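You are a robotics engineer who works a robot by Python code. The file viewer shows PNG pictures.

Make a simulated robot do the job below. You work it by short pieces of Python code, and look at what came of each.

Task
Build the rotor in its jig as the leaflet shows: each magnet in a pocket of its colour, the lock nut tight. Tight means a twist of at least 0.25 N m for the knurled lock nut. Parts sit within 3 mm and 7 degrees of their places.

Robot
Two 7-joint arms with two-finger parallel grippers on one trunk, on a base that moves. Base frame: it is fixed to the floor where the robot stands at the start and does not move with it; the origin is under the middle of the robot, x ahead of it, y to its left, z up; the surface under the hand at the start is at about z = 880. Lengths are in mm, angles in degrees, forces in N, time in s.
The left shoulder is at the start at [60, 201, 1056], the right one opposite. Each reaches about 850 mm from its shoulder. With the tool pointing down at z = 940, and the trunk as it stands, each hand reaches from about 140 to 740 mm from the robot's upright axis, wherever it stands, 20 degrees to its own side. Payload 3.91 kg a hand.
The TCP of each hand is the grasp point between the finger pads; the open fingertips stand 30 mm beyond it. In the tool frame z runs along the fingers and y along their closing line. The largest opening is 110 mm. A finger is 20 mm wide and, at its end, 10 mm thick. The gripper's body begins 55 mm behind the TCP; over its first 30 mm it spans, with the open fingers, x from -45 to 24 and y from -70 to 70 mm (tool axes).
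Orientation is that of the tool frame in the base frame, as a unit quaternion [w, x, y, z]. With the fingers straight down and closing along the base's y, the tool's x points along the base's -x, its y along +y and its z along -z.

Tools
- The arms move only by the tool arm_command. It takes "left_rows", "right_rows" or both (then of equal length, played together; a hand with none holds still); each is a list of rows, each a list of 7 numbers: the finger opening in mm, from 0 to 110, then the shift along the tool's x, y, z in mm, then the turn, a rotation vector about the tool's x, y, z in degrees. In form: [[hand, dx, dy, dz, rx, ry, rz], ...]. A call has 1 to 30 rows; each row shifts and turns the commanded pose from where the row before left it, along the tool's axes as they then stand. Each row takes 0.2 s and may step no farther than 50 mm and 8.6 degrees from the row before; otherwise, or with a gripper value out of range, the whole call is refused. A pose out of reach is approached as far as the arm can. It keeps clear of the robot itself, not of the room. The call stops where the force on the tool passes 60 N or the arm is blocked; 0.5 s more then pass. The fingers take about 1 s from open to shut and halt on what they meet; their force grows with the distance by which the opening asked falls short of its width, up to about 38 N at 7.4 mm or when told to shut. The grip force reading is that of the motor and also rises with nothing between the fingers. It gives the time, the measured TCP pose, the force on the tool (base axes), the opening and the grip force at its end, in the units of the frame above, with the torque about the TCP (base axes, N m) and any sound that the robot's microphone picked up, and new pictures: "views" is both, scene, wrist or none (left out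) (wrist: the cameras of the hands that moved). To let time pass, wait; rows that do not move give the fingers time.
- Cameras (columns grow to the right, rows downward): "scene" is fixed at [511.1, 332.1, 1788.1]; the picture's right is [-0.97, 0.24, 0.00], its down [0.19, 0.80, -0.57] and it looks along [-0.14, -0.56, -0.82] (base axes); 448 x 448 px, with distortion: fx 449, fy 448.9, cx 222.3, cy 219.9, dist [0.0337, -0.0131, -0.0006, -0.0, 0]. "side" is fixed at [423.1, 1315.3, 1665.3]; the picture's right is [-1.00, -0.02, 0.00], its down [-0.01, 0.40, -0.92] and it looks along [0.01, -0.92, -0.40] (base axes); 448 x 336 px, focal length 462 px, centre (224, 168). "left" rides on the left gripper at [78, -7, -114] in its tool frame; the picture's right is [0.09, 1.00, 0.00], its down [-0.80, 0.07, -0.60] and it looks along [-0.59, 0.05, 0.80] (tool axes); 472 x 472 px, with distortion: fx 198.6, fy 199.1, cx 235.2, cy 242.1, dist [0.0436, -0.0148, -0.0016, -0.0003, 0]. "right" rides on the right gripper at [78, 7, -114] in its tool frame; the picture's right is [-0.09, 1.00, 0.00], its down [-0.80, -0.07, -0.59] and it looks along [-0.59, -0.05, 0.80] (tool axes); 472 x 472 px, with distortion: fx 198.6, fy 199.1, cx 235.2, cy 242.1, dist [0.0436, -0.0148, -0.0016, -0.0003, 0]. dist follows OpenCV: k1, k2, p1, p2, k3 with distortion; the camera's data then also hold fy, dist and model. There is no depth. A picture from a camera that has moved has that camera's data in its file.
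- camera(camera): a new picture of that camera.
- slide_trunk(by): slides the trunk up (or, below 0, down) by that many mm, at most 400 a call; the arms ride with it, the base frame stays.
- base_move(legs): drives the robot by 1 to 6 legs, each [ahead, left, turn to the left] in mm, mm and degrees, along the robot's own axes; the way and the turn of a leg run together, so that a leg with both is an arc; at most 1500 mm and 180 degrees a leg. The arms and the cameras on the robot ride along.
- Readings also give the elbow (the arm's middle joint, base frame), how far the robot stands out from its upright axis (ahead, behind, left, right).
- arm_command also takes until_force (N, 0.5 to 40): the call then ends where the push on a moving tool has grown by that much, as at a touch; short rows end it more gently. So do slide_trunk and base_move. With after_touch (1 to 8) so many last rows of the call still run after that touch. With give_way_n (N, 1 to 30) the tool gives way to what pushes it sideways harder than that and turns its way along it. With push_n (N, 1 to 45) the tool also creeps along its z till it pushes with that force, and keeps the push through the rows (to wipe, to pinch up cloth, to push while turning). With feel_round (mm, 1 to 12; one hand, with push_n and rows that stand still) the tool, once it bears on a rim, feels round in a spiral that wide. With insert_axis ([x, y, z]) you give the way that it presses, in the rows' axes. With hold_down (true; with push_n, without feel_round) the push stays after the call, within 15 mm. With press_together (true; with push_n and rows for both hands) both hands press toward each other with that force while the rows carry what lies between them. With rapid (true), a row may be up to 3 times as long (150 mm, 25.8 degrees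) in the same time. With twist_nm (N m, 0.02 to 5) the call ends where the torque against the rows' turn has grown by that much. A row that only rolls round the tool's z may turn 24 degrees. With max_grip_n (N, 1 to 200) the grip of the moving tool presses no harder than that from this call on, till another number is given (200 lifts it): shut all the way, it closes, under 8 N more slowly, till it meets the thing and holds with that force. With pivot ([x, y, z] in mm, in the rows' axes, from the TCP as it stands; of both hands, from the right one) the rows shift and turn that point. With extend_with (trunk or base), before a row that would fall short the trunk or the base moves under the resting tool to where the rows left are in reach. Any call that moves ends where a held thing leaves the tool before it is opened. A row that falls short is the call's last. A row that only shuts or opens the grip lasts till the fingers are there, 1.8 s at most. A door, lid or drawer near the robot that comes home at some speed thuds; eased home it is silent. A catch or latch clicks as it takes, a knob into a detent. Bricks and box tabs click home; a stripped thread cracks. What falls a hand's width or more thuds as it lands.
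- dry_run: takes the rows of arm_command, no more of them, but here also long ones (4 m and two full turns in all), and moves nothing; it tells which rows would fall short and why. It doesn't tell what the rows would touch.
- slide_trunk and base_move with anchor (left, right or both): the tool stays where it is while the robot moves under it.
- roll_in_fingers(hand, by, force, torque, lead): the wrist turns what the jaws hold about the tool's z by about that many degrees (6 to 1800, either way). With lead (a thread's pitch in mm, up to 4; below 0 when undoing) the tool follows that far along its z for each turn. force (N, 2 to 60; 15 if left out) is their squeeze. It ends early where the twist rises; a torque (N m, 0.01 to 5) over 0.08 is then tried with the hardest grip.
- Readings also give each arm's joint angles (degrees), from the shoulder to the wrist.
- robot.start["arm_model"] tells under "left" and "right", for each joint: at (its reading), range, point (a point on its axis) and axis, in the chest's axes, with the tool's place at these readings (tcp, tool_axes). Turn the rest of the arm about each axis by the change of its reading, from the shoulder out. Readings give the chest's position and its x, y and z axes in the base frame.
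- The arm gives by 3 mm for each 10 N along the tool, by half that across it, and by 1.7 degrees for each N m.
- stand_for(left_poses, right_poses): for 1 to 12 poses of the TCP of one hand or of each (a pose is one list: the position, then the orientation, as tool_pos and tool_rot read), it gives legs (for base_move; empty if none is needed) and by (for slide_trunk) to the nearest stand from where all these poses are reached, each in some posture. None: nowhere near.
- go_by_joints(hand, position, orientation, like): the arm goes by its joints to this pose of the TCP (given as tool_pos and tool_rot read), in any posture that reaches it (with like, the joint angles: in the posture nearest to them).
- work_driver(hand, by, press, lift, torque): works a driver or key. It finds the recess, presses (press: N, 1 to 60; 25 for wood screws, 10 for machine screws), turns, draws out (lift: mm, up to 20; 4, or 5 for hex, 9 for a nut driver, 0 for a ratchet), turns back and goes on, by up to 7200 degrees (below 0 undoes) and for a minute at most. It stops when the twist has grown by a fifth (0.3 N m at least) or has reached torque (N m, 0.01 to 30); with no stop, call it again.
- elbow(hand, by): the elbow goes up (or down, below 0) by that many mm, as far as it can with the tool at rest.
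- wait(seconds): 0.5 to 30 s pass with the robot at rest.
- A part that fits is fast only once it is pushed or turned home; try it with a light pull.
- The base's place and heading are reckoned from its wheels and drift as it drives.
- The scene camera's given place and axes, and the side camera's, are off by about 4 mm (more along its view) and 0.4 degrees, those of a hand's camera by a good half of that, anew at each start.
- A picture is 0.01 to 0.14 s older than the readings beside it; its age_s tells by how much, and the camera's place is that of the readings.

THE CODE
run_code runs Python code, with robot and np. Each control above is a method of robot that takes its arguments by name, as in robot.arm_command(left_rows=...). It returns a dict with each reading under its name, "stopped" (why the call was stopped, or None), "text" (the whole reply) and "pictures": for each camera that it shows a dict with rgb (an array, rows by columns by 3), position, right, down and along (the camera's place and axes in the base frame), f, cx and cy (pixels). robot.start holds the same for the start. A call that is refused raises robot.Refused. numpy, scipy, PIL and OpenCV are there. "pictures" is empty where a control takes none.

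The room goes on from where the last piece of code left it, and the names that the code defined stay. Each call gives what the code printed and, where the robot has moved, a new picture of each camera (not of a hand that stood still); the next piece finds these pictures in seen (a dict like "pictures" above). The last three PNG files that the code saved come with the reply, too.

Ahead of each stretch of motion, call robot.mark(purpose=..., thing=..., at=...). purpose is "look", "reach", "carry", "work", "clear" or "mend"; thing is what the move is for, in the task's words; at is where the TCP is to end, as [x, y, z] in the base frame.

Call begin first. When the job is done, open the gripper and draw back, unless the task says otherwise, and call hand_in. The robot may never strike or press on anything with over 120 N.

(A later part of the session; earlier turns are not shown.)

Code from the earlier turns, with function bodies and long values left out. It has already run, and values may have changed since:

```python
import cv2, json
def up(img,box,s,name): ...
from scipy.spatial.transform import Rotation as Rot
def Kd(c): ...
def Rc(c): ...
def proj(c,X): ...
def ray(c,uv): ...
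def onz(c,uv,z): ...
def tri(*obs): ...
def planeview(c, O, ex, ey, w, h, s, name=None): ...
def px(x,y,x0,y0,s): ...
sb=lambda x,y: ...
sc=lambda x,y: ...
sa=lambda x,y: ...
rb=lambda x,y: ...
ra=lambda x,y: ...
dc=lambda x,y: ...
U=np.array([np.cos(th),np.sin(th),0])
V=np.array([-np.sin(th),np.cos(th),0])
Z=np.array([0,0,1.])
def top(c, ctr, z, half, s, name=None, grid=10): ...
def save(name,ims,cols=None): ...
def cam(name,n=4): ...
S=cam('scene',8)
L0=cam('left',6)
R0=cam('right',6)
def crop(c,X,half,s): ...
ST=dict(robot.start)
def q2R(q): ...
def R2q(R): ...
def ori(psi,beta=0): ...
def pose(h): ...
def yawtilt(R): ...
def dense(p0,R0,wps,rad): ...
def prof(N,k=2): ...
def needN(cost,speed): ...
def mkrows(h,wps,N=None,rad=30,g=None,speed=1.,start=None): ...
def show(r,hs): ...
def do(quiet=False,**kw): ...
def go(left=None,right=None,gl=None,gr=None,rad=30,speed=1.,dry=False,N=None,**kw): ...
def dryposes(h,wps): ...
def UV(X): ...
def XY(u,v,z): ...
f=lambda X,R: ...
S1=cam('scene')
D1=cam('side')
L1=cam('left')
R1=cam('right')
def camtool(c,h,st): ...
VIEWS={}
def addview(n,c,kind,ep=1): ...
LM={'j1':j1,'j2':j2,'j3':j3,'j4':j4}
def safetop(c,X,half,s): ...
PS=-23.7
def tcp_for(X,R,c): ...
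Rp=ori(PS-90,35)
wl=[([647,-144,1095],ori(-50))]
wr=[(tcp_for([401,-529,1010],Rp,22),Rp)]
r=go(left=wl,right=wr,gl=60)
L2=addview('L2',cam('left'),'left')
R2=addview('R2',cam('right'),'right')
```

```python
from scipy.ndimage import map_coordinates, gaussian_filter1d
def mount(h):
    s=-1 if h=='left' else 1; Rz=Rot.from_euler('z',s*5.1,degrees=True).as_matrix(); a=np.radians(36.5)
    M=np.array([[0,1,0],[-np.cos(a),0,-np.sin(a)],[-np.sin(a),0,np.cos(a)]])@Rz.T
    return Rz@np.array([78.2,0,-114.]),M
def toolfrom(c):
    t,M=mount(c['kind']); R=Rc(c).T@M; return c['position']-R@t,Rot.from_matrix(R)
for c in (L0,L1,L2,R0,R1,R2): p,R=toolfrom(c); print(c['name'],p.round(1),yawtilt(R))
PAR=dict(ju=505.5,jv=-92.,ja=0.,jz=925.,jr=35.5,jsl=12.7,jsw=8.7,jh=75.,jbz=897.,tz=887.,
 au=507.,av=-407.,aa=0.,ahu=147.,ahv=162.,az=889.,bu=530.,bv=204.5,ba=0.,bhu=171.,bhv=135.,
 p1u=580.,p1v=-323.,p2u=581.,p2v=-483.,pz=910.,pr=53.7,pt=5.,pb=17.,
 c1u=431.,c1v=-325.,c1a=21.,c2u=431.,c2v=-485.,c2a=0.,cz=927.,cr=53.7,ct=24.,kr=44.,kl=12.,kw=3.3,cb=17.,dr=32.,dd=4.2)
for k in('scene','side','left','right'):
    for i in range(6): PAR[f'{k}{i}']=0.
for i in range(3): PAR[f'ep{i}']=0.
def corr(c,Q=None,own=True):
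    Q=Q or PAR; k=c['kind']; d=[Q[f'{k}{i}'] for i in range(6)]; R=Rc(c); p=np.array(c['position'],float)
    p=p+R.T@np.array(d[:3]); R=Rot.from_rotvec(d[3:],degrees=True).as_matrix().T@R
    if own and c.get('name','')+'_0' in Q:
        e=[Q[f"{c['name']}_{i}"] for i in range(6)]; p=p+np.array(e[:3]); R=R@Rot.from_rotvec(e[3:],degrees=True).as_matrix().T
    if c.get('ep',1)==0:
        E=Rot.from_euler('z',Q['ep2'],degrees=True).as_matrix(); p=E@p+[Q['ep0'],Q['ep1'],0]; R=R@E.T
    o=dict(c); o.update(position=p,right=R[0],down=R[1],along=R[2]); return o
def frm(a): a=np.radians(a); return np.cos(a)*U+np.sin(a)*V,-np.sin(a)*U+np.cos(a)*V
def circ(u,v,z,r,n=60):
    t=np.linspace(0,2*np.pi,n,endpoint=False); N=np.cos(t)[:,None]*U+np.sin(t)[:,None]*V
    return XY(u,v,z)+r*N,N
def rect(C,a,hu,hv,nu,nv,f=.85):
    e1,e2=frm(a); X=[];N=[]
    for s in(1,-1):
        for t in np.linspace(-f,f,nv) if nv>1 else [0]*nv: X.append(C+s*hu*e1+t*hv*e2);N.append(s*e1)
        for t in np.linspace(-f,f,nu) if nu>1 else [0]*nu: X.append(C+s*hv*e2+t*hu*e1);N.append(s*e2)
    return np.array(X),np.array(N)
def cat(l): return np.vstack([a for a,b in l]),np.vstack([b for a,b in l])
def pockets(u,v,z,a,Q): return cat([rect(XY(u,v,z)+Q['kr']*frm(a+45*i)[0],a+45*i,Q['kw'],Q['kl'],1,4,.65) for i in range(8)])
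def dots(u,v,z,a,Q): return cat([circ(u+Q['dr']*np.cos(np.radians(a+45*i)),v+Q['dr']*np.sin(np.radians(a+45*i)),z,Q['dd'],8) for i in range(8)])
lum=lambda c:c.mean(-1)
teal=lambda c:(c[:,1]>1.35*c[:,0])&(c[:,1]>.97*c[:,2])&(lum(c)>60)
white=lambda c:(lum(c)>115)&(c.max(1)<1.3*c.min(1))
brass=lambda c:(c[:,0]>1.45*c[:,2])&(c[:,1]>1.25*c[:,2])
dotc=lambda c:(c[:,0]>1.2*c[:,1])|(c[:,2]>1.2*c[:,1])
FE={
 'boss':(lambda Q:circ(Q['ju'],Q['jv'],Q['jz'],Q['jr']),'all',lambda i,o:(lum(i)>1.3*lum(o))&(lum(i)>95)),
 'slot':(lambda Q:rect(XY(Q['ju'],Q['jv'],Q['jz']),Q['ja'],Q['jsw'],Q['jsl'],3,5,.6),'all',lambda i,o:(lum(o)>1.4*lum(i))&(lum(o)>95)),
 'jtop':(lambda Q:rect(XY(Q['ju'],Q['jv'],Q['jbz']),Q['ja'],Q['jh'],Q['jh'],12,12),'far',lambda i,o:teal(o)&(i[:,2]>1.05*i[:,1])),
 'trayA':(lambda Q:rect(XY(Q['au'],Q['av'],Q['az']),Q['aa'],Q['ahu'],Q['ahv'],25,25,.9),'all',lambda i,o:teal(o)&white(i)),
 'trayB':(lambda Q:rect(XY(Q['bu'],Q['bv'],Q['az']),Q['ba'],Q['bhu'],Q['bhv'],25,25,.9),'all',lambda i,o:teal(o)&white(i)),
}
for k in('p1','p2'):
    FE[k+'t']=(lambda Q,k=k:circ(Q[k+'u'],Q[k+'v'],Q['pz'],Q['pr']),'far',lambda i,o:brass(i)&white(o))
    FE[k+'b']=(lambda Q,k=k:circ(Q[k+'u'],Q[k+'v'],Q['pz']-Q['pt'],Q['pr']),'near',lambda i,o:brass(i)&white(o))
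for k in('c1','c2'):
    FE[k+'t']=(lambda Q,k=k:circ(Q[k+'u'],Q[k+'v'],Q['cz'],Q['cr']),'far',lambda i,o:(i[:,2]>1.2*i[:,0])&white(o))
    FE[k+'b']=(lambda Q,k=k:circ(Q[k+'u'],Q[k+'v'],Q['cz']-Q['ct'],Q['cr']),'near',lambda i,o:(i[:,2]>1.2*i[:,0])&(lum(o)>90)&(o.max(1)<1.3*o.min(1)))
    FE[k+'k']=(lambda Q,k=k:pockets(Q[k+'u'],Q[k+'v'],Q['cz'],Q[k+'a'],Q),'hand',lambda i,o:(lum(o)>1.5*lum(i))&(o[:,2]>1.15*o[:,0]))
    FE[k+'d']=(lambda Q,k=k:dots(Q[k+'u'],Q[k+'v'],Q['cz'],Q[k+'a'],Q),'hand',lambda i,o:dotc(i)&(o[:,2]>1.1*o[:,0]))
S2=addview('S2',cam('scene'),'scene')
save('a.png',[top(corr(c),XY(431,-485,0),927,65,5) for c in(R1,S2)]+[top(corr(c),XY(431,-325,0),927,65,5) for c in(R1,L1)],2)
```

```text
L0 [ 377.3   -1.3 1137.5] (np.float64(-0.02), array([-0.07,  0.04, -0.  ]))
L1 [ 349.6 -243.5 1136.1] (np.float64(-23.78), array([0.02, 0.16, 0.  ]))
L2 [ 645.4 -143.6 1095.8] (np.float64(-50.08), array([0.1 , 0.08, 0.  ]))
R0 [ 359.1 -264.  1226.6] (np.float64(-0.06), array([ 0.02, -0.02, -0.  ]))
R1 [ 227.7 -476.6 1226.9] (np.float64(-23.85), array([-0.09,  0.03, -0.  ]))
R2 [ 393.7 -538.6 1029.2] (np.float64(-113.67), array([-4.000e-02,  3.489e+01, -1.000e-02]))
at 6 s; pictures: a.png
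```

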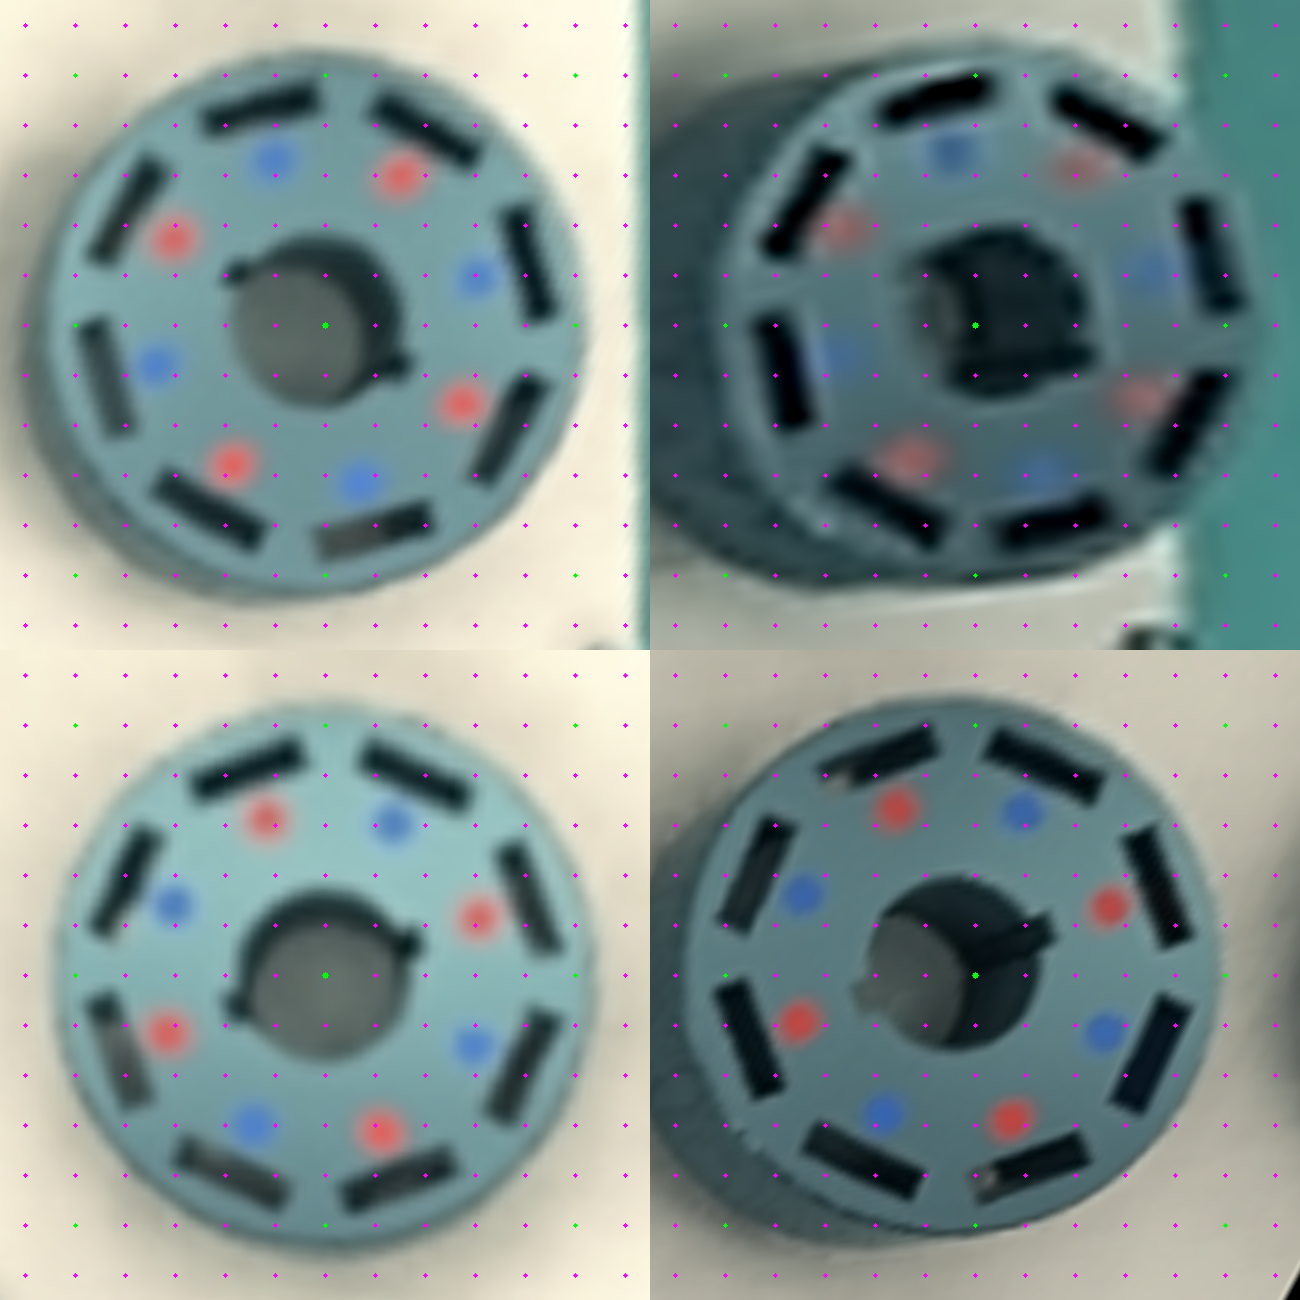

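```python
PAR['c2a']=-29.5
def samp(img,p): return np.stack([map_coordinates(img[:,:,k],[p[...,1],p[...,0]],order=1,mode='nearest') for k in range(3)],-1)
def gripmask(c,p):
    if c['kind']=='left': return p[:,1]<258+(p[:,0]-100)*.06
    if c['kind']=='right': return p[:,1]<266-(p[:,0]-100)*.06
    return np.ones(len(p),bool)
def edges(c,X,N,side,test,rng,off=2.,T=None,minmag=8):
    cc=corr(c); d=X-cc['position']; d/=np.linalg.norm(d,axis=1)[:,None]
    ok=d@Rc(cc)[2]>.5; f=(d*N).sum(1)
    if side=='far': ok&=f>-0.02
    if side=='near': ok&=f<-0.02
    if side=='hand' and c['kind'] not in('left','right'): ok[:]=False
    if T is None: T=np.cross(Z,N)
    p=proj(cc,X); t=proj(cc,X+.3*T)-p; t/=np.linalg.norm(t,axis=1)[:,None]+1e-12; n=np.c_[t[:,1],-t[:,0]]; n*=np.sign(((proj(cc,X+.3*N)-p)*n).sum(1))[:,None]
    h,w=c['rgb'].shape[:2]; ok&=(p[:,0]>5)&(p[:,0]<w-6)&(p[:,1]>5)&(p[:,1]<h-6)&gripmask(c,p)
    idx=np.where(ok)[0]
    if not len(idx): return None
    p,n,t=p[idx],n[idx],t[idx]; img=c['rgb'].astype(np.float32); s=np.arange(-rng-3,rng+3.01,.1)
    pr=sum(samp(img,p[:,None]+s[None,:,None]*n[:,None]+a*t[:,None]) for a in(-.7,0,.7))/3
    g=np.linalg.norm(gaussian_filter1d(pr,6,axis=1,order=1),axis=2)*10; g[:,np.abs(s)>rng]=0
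    k=g.argmax(1); ar=np.arange(len(k)); o=int(off*10)
    good=(np.abs(s[k])<rng-.15)&(g[ar,k]>minmag)&test(pr[ar,k-o],pr[ar,k+o])
    if not good.any(): return None
    return idx[good],(p+s[k][:,None]*n)[good],n[good]
def prior(k):
    if k[:-1] in('scene','side'): return 5. if int(k[-1])<3 else .4
    if k[:-1] in('left','right'): return 2.3 if int(k[-1])<3 else .25
    if k[:2]=='ep': return 3. if int(k[-1])<2 else .3
    if '_' in k: return .5 if int(k[-1])<3 else .05
    return None
def BA(pairs,rng,keys=None,verbose=True,sig=.35):
    obs=[]
    for vn,fs in pairs.items():
        c=VIEWS[vn]
        if c['kind'] in('left','right'):
            for i in range(6): PAR.setdefault(f'{vn}_{i}',0.)
        for fn in fs:
            fun,side,test=FE[fn]; o=fun(PAR); e=edges(c,o[0],o[1],side,test,rng,T=o[2] if len(o)>2 else None,off=1.5 if fn[-1] in'kd' else 2.)
            if e is not None and len(e[0])>=3: obs.append((vn,fn)+e)
    keys=keys or list(PAR); x0=np.array([PAR[k] for k in keys])
    sg=np.array([prior(k) or 20. for k in keys]); mu=np.array([0. if prior(k) else PAR[k] for k in keys])
    vs=sorted({o[0] for o in obs}); fs=sorted({o[1] for o in obs})
    def res(x,split=False):
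        Q=dict(PAR);Q.update(zip(keys,x)); F={f:FE[f][0](Q)[0] for f in fs}; out=[]
        for v in vs:
            ob=[o for o in obs if o[0]==v]; pp=proj(corr(VIEWS[v],Q),np.vstack([F[o[1]][o[2]] for o in ob]))
            out.append(((pp-np.vstack([o[3] for o in ob]))*np.vstack([o[4] for o in ob])).sum(1))
        return out if split else np.concatenate(out)
    x=x0.copy()
    for it in range(3):
        r0=res(x); J=np.array([(res(x+1e-3*np.eye(len(x))[i])-r0)/1e-3 for i in range(len(x))]).T if it<2 else J
        dx=np.zeros(len(x))
        for j in range(8):
            w=1/(1+((r0+J@dx)/max(.3,rng/(2+j*2)))**2)/sig**2
            A=J.T@(J*w[:,None])+np.diag(1/sg**2); dx=-np.linalg.solve(A,J.T@(w*r0)+(x-mu)/sg**2)
        x+=dx
    PAR.update(zip(keys,map(float,x))); sd=dict(zip(keys,np.sqrt(np.diag(np.linalg.inv(A)))))
    if verbose:
        print({v:(len(r),round(float(1.48*np.median(np.abs(r))),2)) for v,r in zip(vs,res(x,True))})
    return obs,sd
def pp(keys,sd=None): print(', '.join(f"{k}={PAR[k]:.2f}"+(f"±{sd[k]:.2f}" if sd and k in sd else '') for k in keys))
big=[f for f in FE if f[-1] not in 'kd']; V0=['S0','S1','S2','D1','L0','L1','L2','R0','R1','R2']
import time; t0=time.time()
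BA({v:big for v in V0},4); BA({v:big for v in V0},2.5); obs,sd=BA({v:list(FE) for v in V0},1.5)
print(time.time()-t0); pp([k for k in PAR if '_' not in k],sd)
for v in V0[4:]: pp([f'{v}_{i}' for i in range(6)])
def overlay(vn,obs,s=3):
    im=cv2.resize(VIEWS[vn]['rgb'],None,fx=s,fy=s,interpolation=cv2.INTER_CUBIC)
    for o in obs:
        if o[0]==vn:
            for p in o[3]: cv2.circle(im,tuple(np.round((p+.5)*s-.5).astype(int)),1,(255,0,255),-1)
    return im
save('a.png',[overlay(v,obs,2)[:560] for v in('L1','R2','R1','L2')],2)
```

```text
{'D1': (296, 0.23), 'L0': (112, 0.15), 'L1': (267, 0.14), 'L2': (99, 0.15), 'R0': (342, 0.16), 'R1': (392, 0.26), 'R2': (153, 0.32), 'S0': (372, 0.16), 'S1': (343, 0.16), 'S2': (307, 0.14)}
{'D1': (326, 0.21), 'L0': (144, 0.16), 'L1': (302, 0.12), 'L2': (145, 0.17), 'R0': (366, 0.16), 'R1': (365, 0.21), 'R2': (184, 0.27), 'S0': (382, 0.16), 'S1': (356, 0.16), 'S2': (326, 0.15)}
{'D1': (342, 0.18), 'L0': (144, 0.15), 'L1': (416, 0.16), 'L2': (143, 0.15), 'R0': (518, 0.15), 'R1': (637, 0.18), 'R2': (247, 0.22), 'S0': (380, 0.15), 'S1': (359, 0.15), 'S2': (325, 0.15)}
2.6736762523651123
ju=505.39±0.69, jv=-87.32±0.68, ja=-0.03±0.11, jz=924.12±1.33, jr=35.51±0.06, jsl=12.89±0.11, jsw=9.07±0.07, jh=80.77±0.17, jbz=887.69±1.37, tz=887.00±20.00, au=506.19±0.61, av=-402.21±0.63, aa=0.12±0.08, ahu=150.01±0.24, ahv=165.14±0.28, az=883.98±1.35, bu=529.45±0.98, bv=210.32±0.99, ba=0.17±0.08, bhu=175.01±0.28, bhv=137.59±0.22, p1u=580.84±0.62, p1v=-322.06±0.60, p2u=581.34±0.67, p2v=-482.39±0.68, pz=901.87±1.36, pr=55.18±0.12, pt=1.96±0.42, pb=17.00±20.00, c1u=431.07±0.60, c1v=-322.24±0.60, c1a=20.15±0.11, c2u=431.46±0.63, c2v=-482.29±0.68, c2a=-29.97±0.16, cz=924.45±1.33, cr=54.63±0.10, ct=26.52±0.20, kr=44.01±0.08, kl=12.06±0.07, kw=3.51±0.04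, cb=17.00±20.00, dr=33.41±0.09, dd=3.71±0.04, scene0=0.98±1.61, scene1=1.13±1.35, scene2=-3.96±1.84, scene3=-0.26±0.04, scene4=-0.02±0.07, scene5=0.03±0.07, side0=-3.44±2.78, side1=0.76±2.29, side2=2.85±3.14, side3=-0.03±0.06, side4=-0.04±0.08, side5=-0.16±0.07, left0=1.27±0.85, left1=-1.43±0.84, left2=-2.20±1.31, left3=0.08±0.05, left4=-0.11±0.06, left5=0.13±0.07, right0=2.18±0.67, right1=1.12±0.70, right2=-1.35±1.30, right3=0.16±0.05, right4=0.00±0.06, right5=0.16±0.07, ep0=1.29±0.71, ep1=0.94±0.77, ep2=0.02±0.05
L0_0=-0.08, L0_1=-0.17, L0_2=-0.31, L0_3=-0.02, L0_4=0.02, L0_5=-0.01
L1_0=0.56, L1_1=-0.05, L1_2=0.39, L1_3=0.03, L1_4=-0.04, L1_5=-0.02
L2_0=-0.34, L2_1=0.47, L2_2=-0.03, L2_3=-0.01, L2_4=0.02, L2_5=0.03
R0_0=0.11, R0_1=0.19, R0_2=0.03, R0_3=0.03, R0_4=-0.00, R0_5=0.01
R1_0=-0.24, R1_1=-0.10, R1_2=-0.43, R1_3=-0.03, R1_4=0.00, R1_5=0.01
R2_0=-0.05, R2_1=-0.35, R2_2=0.35, R2_3=0.02, R2_4=-0.00, R2_5=-0.03
at 6 s; pictures: a.png
```

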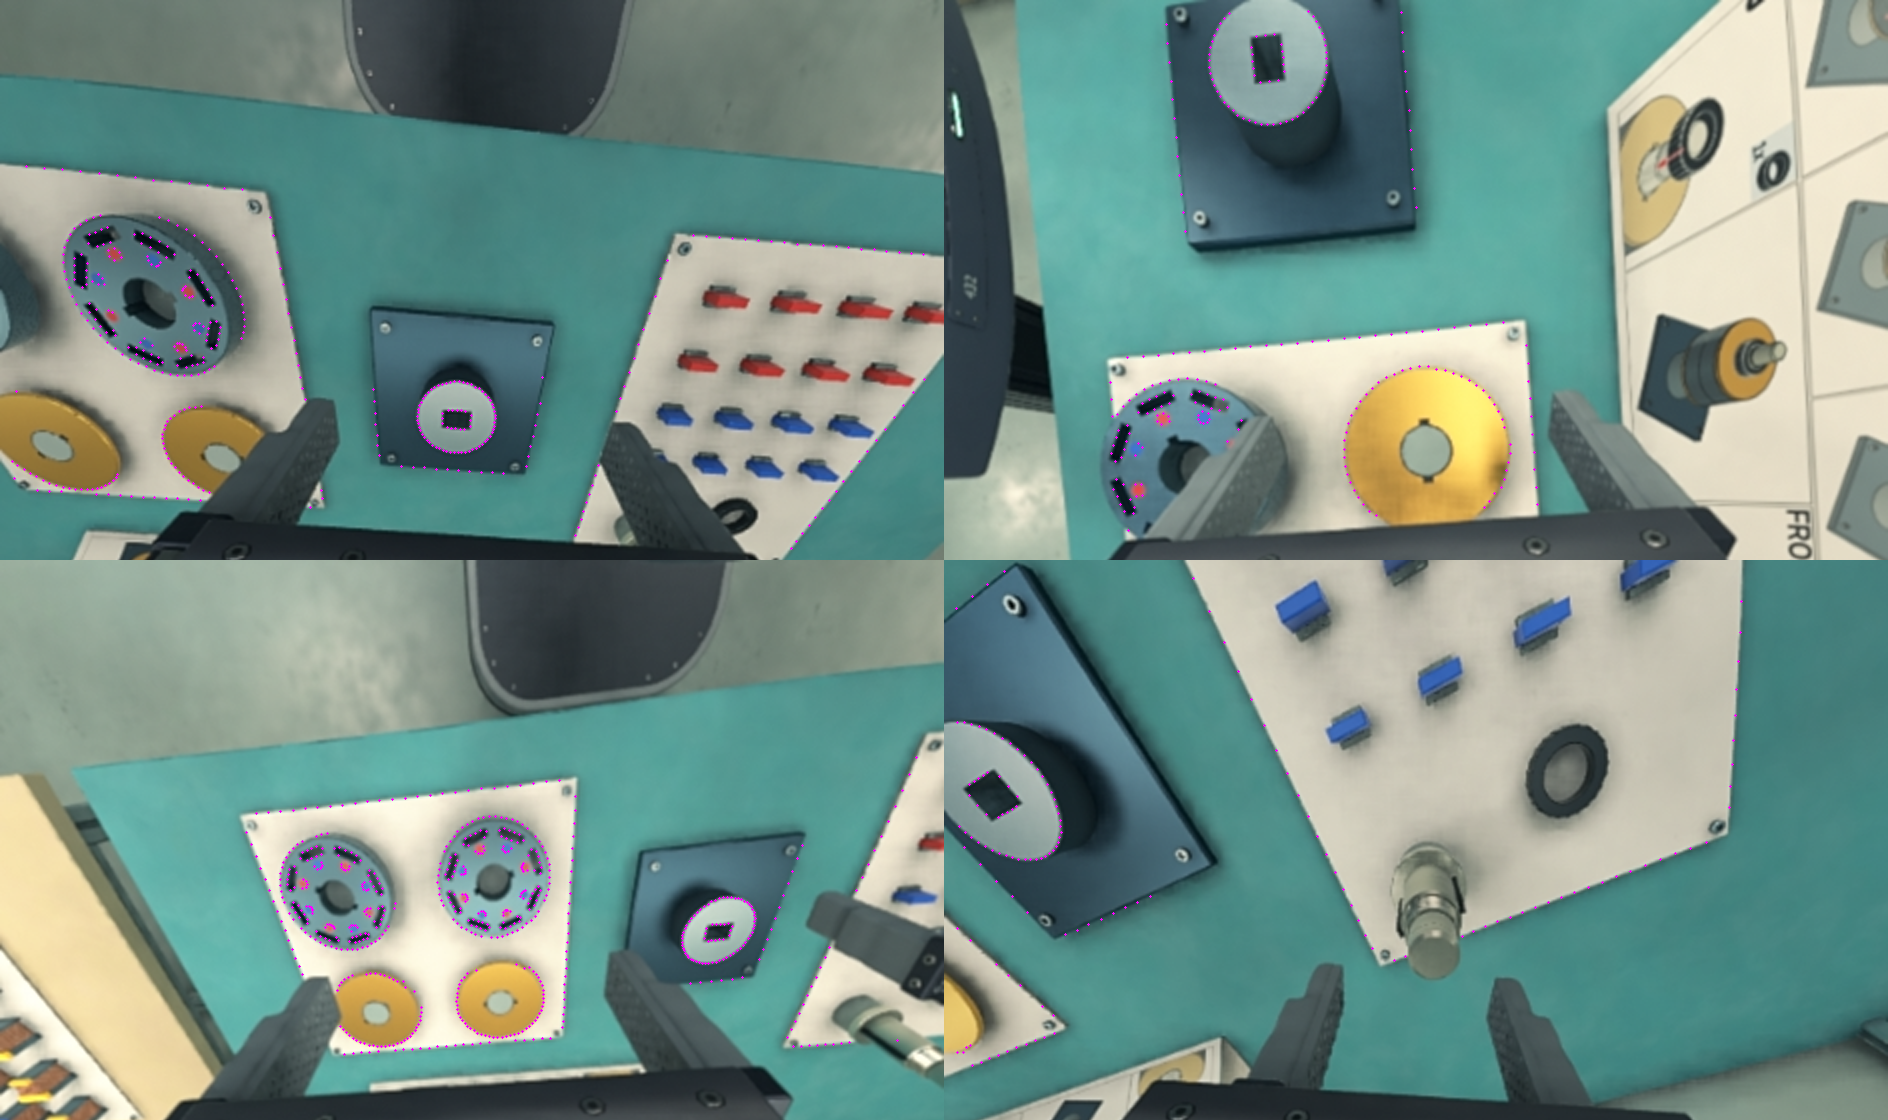

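```python
X,e=tri((corr(L2),px(648,552,60,40,3.5)),(corr(S),sc(274,118)),(corr(D1),dc(310,488))); print(X,UV(X),e); SH=X.copy()
def sidev(c,X,z0,z1,half,s):
    d=X-c['position']; d[2]=0; d/=np.linalg.norm(d); ex=np.cross(d,Z)
    im=planeview(c,np.array([X[0],X[1],z1])-half*ex,ex,-Z,2*half,z1-z0,s).copy()
    for z in range(int(np.ceil(z0/10)*10),int(z1),10):
        y=int((z1-z)*s); cv2.line(im,(0,y),(10,y),(255,0,255),1); cv2.putText(im,str(z),(12,y+4),0,.4,(255,0,255))
        for k in range(-3,4): cv2.circle(im,(int((half+10*k)*s),y),1,(255,0,255),-1)
    return im
save('a.png',[sidev(corr(c),SH,870,1050,45,5) for c in(D1,R1,S)])
save('b.png',[top(corr(L2),SH,z,35,9) for z in(SH[2],1000,975,918)],2)
```

```text
[ 650.5837961  -135.26923055 1030.65256794] [[ 650.1  137.6 1030.7]] [array([-0.5, -0.1]), array([-0. ,  0.3]), array([-0.1, -0.1])]
at 6 s; pictures: a.png, b.png
```

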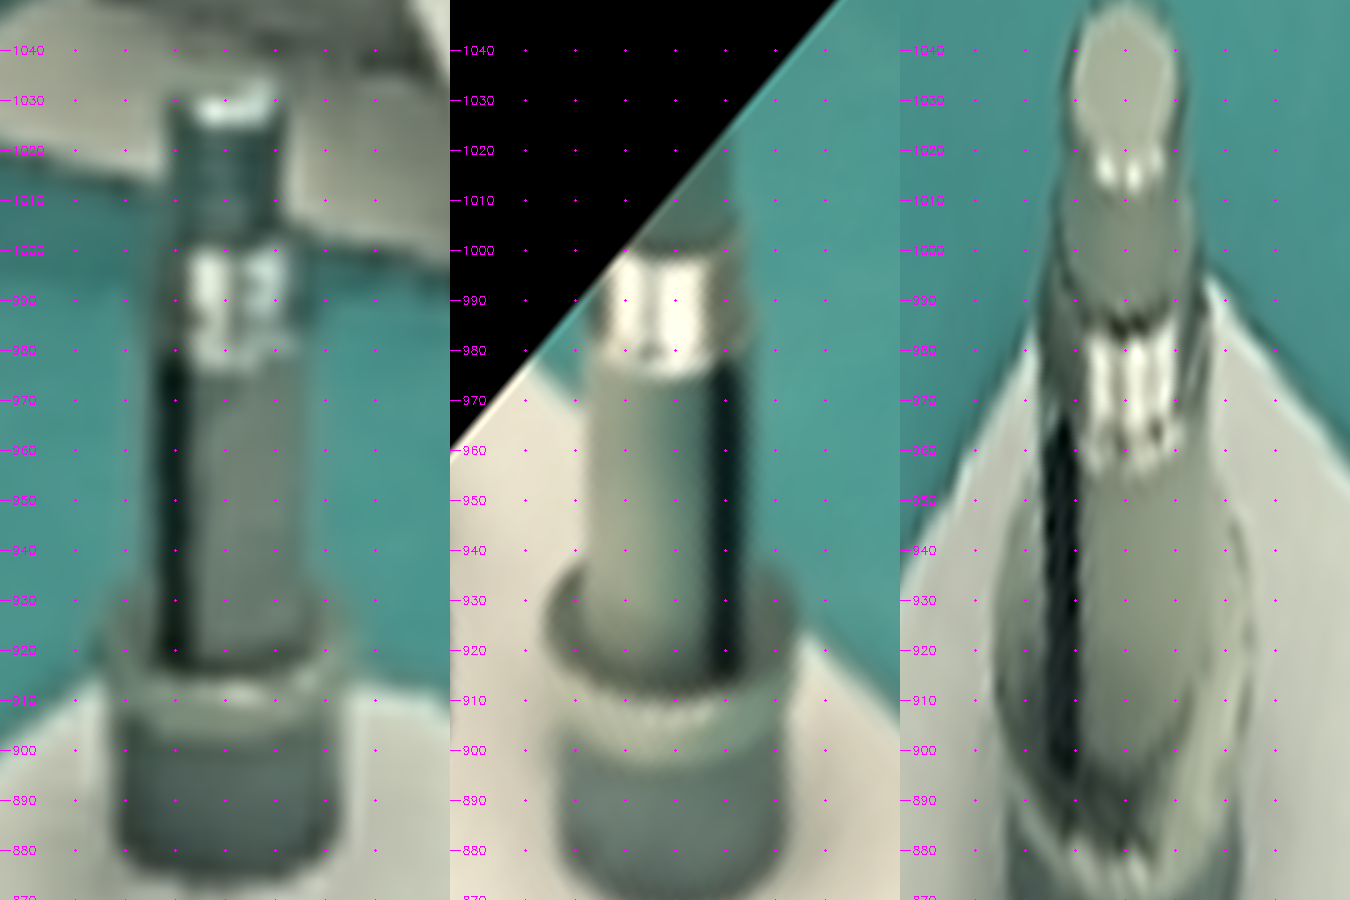

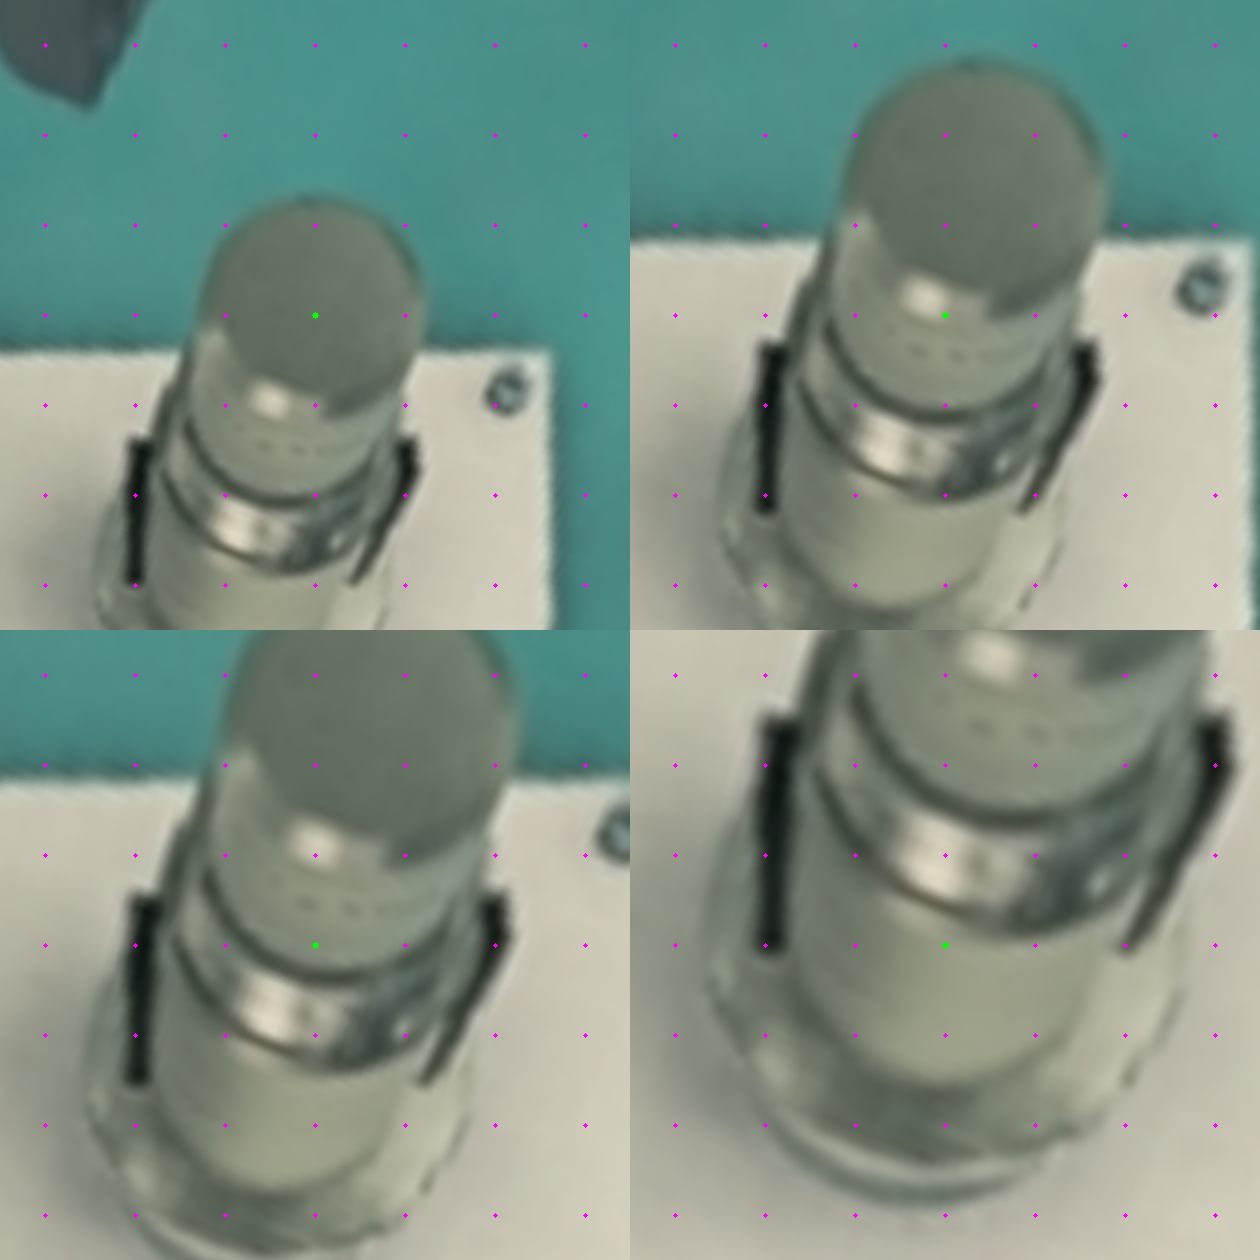

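```python
def toolcam(c,Q=None):
    # camera expressed in tool frame (corrected)
    t,M=mount(c['kind']); o=dict(c); o.update(position=t,right=M[0],down=M[1],along=M[2],ep=1); return corr(o,Q,own=False)
def fingerview(c,w,s=10):
    tc=toolcam(c); ims=[]
    for sg in(-1,1):
        # view on inner plane y=sg*w/2 : horizontal = x, vertical = z
        im=planeview(tc,[-20,sg*w/2,45],[1,0,0],[0,0,-1],40,60,s).copy()
        cv2.rectangle(im,(10*s,15*s),(30*s,70*s),(255,0,255),1); ims.append(im)
    return ims
def fingerfront(c,w,s=10,x=10):
    tc=toolcam(c); ims=[]
    for sg in(-1,1):
        im=planeview(tc,[x,sg*w/2-20,45],[0,1,0],[0,0,-1],40,60,s).copy()
        cv2.line(im,(20*s,0),(20*s,60*s),(255,0,255),1); cv2.line(im,(0,15*s),(40*s,15*s),(255,0,255),1); ims.append(im)
    return ims
save('a.png',fingerfront(L1,110)+fingerfront(L2,60)+fingerfront(R2,110)+fingerfront(R0,110),4)
save('b.png',fingerview(L1,110)+fingerview(L2,60)+fingerview(R2,110)+fingerview(R0,110),4)
```

```text
at 6 s; pictures: a.png, b.png
```

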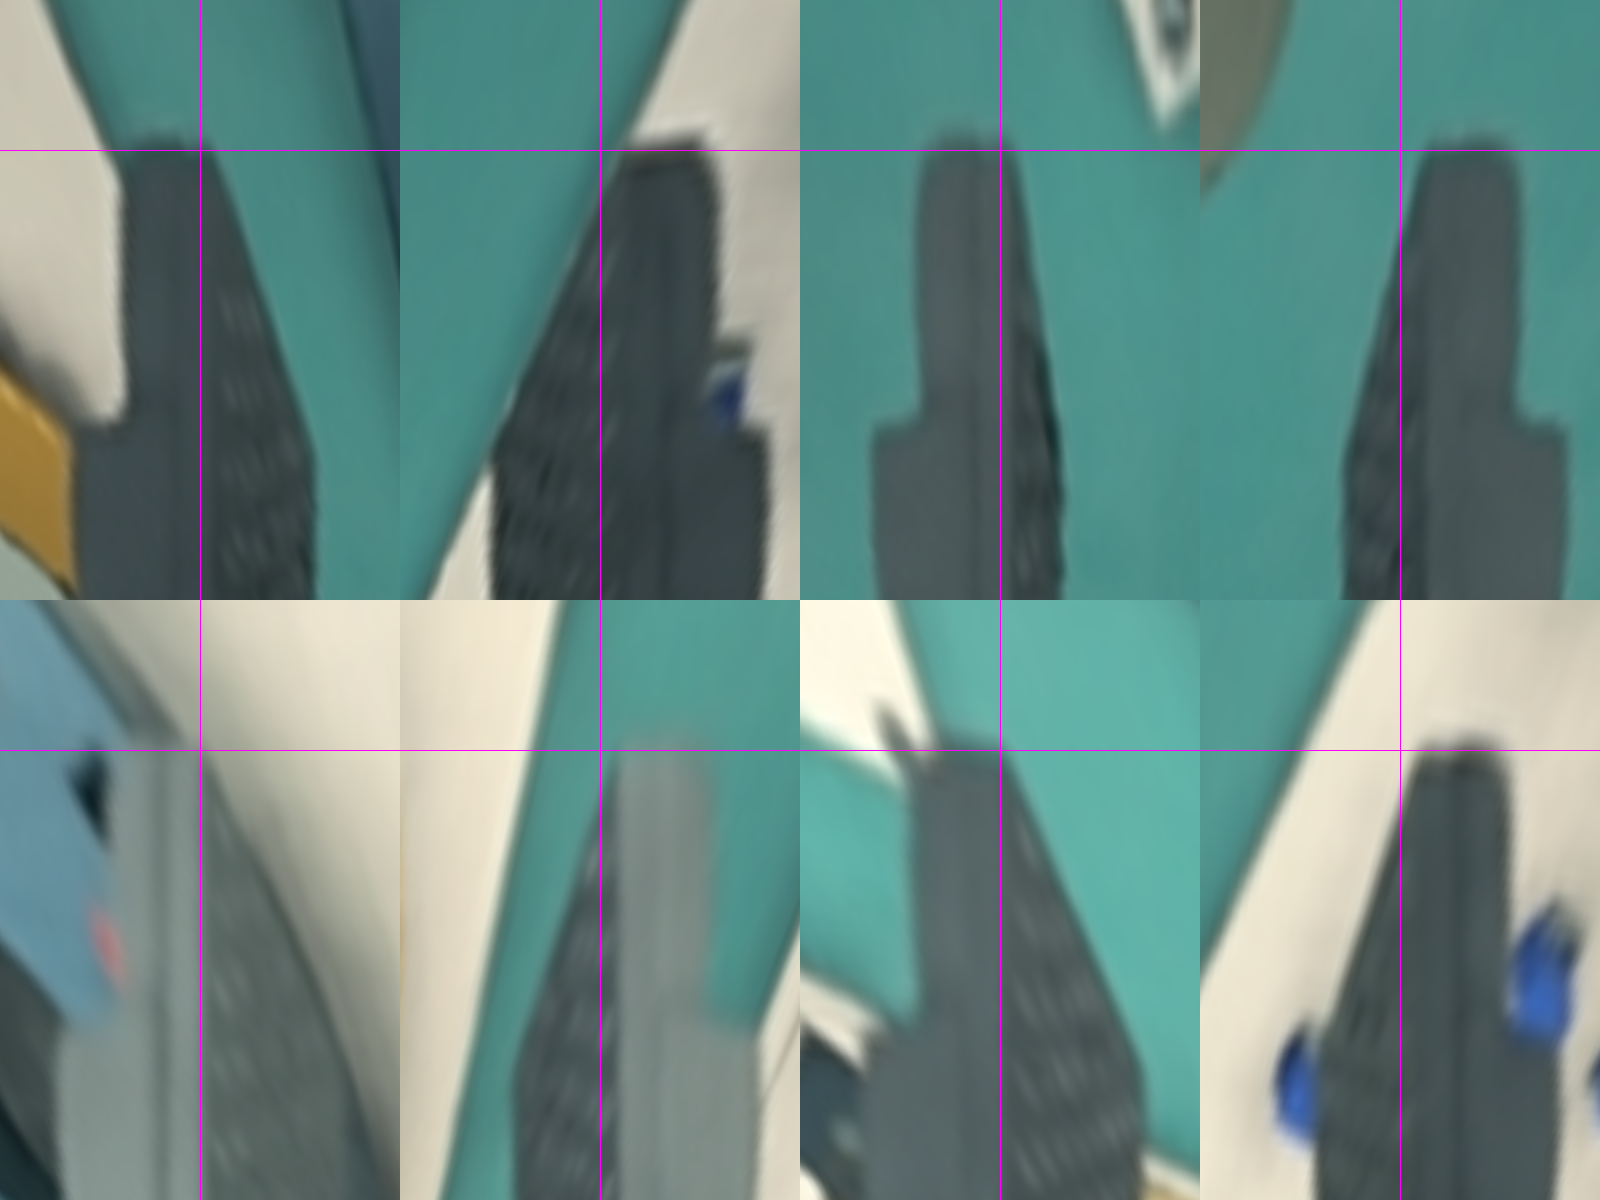

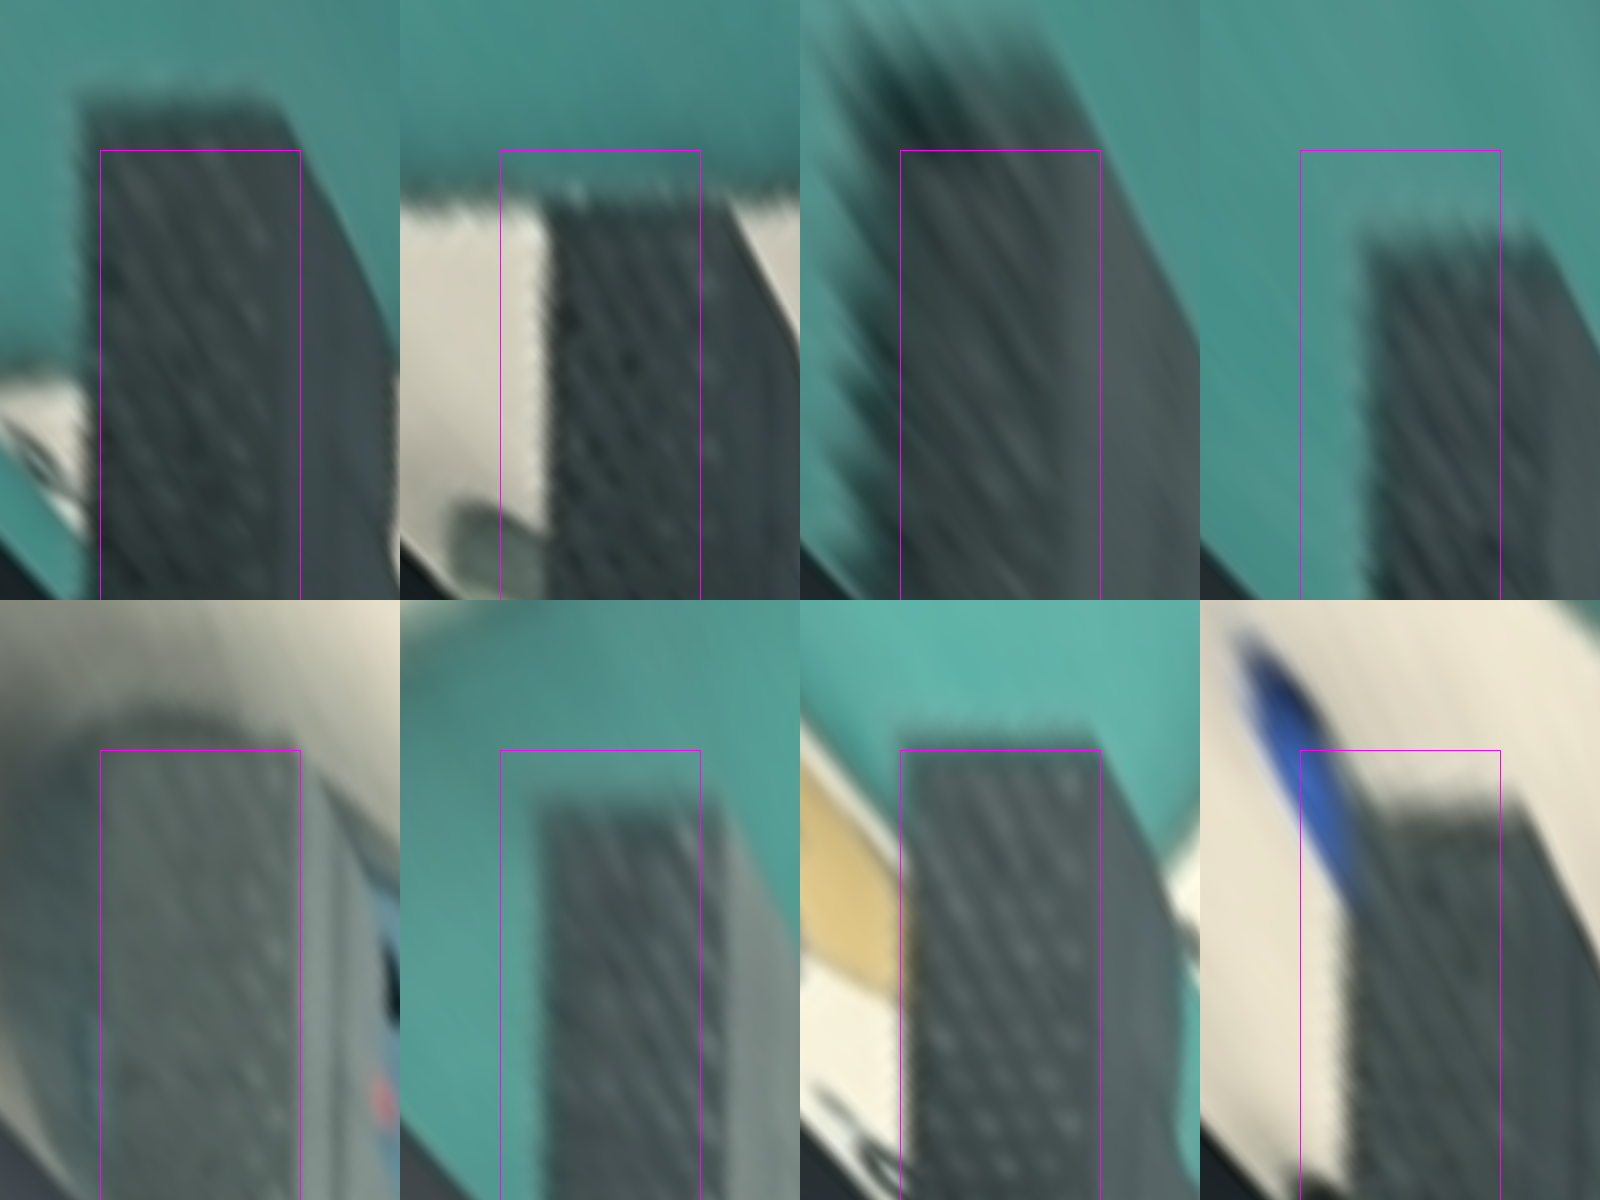

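```python
PAR.update(fx=10.,fy=0.,ft=10.,fz=0.)
def fing(Q,w):
    X=[];N=[];T=[]; zt=30+Q['fz']
    for s in(-1,1):
        y=s*(w/2+Q['fy'])
        for x in np.linspace(-7,6,6): X.append([x,y,zt]);N.append([0,0,1]);T.append([1,0,0])
        for z in np.linspace(-10,24,10): X.append([-Q['fx'],y,z]);N.append([-1,0,0]);T.append([0,0,1])
        for d in np.linspace(2,6,4): X.append([Q['fx'],y+s*d,zt]);N.append([0,0,1]);T.append([0,1,0])
        for z in np.linspace(10,23,5): X.append([Q['fx'],y+s*Q['ft'],z]);N.append([0,s,0]);T.append([0,0,1])
    return np.array(X,float),np.array(N,float),np.array(T,float)
fcol=lambda i,o:(teal(o)|white(o))&(lum(i)<150)&(i.max(1)<1.45*i.min(1))
PAIRS={v:list(FE) for v in V0}; WORLD=list(FE)
def addfing(c,w):
    t,M=mount(c['kind']); o=dict(c); o.update(position=t,right=M[0],down=M[1],along=M[2]); n='f'+c['name']; addview(n,o,c['kind'])
    FE[f'fing{w}x']=(lambda Q:fing(Q,w),'all',fcol); PAIRS[n]=[f'fing{w}x']
for c,w in((L0,110),(L1,110),(L2,60),(R0,110),(R1,110),(R2,110)): addfing(c,w)
def prior(k):
    if k[:-1] in('scene','side'): return 5. if int(k[-1])<3 else .4
    if k[:-1] in('left','right'): return 2.3 if int(k[-1])<3 else .25
    if k[:2]=='ep': return 3. if int(k[-1])<2 else .3
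    if k[0]=='f' and '_' in k: return 1e-3
    if k=='fz': return .3
    if k=='fy': return .3
    if '_' in k: return .5 if int(k[-1])<3 else .05
    return None
obs,sd=BA(PAIRS,3); obs,sd=BA(PAIRS,1.5); pp([k for k in PAR if '_' not in k],sd)
for v in V0[4:]: pp([f'{v}_{i}' for i in range(6)])
save('a.png',fingerfront(L1,110)+fingerfront(L2,60)+fingerfront(R2,110)+fingerfront(R0,110),4)
X,e=tri((corr(L2),px(648,552,60,40,3.5)),(corr(S),sc(274,118)),(corr(D1),dc(310,488))); print(X,UV(X),e); SH=X.copy()
save('b.png',[top(corr(L2),SH,z,35,9) for z in(SH[2]-1.5,922)],2)
```

```text
{'D1': (321, 0.2), 'L0': (144, 0.15), 'L1': (427, 0.15), 'L2': (144, 0.16), 'R0': (517, 0.15), 'R1': (593, 0.16), 'R2': (248, 0.19), 'S0': (379, 0.15), 'S1': (356, 0.15), 'S2': (321, 0.15), 'fL0': (38, 0.1), 'fL1': (40, 0.16), 'fL2': (38, 0.18), 'fR0': (36, 0.21), 'fR1': (32, 0.08), 'fR2': (25, 0.35)}
{'D1': (343, 0.19), 'L0': (144, 0.15), 'L1': (425, 0.15), 'L2': (143, 0.15), 'R0': (518, 0.15), 'R1': (634, 0.16), 'R2': (252, 0.21), 'S0': (382, 0.15), 'S1': (358, 0.15), 'S2': (325, 0.15), 'fL0': (48, 0.11), 'fL1': (48, 0.14), 'fL2': (50, 0.18), 'fR0': (45, 0.18), 'fR1': (40, 0.11), 'fR2': (28, 0.16)}
ju=505.16±0.32, jv=-88.86±0.29, ja=-0.02±0.09, jz=925.24±0.55, jr=35.41±0.05, jsl=12.85±0.11, jsw=9.04±0.07, jh=80.55±0.14, jbz=888.91±0.61, tz=887.00±20.00, au=505.98±0.37, av=-402.92±0.42, aa=0.13±0.05, ahu=149.61±0.16, ahv=164.71±0.21, az=885.18±0.57, bu=529.10±0.41, bv=208.09±0.46, ba=0.18±0.05, bhu=174.58±0.21, bhv=137.26±0.16, p1u=580.40±0.36, p1v=-322.92±0.35, p2u=580.95±0.42, p2v=-482.83±0.51, pz=903.04±0.60, pr=55.05±0.11, pt=1.94±0.41, pb=17.00±20.00, c1u=431.06±0.33, c1v=-323.17±0.34, c1a=20.16±0.08, c2u=431.47±0.38, c2v=-482.80±0.47, c2a=-29.96±0.14, cz=925.57±0.54, cr=54.48±0.08, ct=26.47±0.20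, kr=43.88±0.06, kl=12.02±0.07, kw=3.49±0.04, cb=17.00±20.00, dr=33.42±0.08, dd=3.74±0.04, scene0=1.08±1.06, scene1=-0.89±0.87, scene2=-1.48±1.04, scene3=-0.27±0.04, scene4=-0.01±0.05, scene5=0.01±0.04, side0=-2.37±1.75, side1=-1.10±2.01, side2=7.23±2.45, side3=-0.04±0.06, side4=-0.04±0.05, side5=-0.17±0.06, left0=-0.75±0.13, left1=-0.77±0.23, left2=-2.42±0.41, left3=0.08±0.05, left4=-0.10±0.04, left5=0.12±0.03, right0=1.08±0.14, right1=1.87±0.23, right2=-0.97±0.39, right3=0.18±0.05, right4=0.01±0.04, right5=0.16±0.03, ep0=0.22±0.55, ep1=0.69±0.60, ep2=0.03±0.05, fx=9.61±0.05, fy=0.57±0.10, ft=9.33±0.08, fz=-0.00±0.29
L0_0=-0.10, L0_1=-0.08, L0_2=-0.48, L0_3=-0.01, L0_4=0.02, L0_5=-0.02
L1_0=0.43, L1_1=0.37, L1_2=0.13, L1_3=0.04, L1_4=-0.03, L1_5=-0.03
L2_0=-0.43, L2_1=0.39, L2_2=-0.18, L2_3=-0.01, L2_4=0.03, L2_5=0.03
R0_0=0.10, R0_1=0.09, R0_2=-0.02, R0_3=0.03, R0_4=-0.01, R0_5=0.01
R1_0=-0.39, R1_1=0.13, R1_2=-0.50, R1_3=-0.03, R1_4=0.01, R1_5=0.02
R2_0=0.36, R2_1=-0.83, R2_2=1.05, R2_3=0.02, R2_4=-0.01, R2_5=-0.03
[ 649.245318   -136.89861129 1031.52821236] [[ 649.5  135.6 1031.5]] [array([-0.5, -0. ]), array([-0. ,  0.2]), array([-0.1, -0.1])]
at 6 s; pictures: a.png, b.png
```

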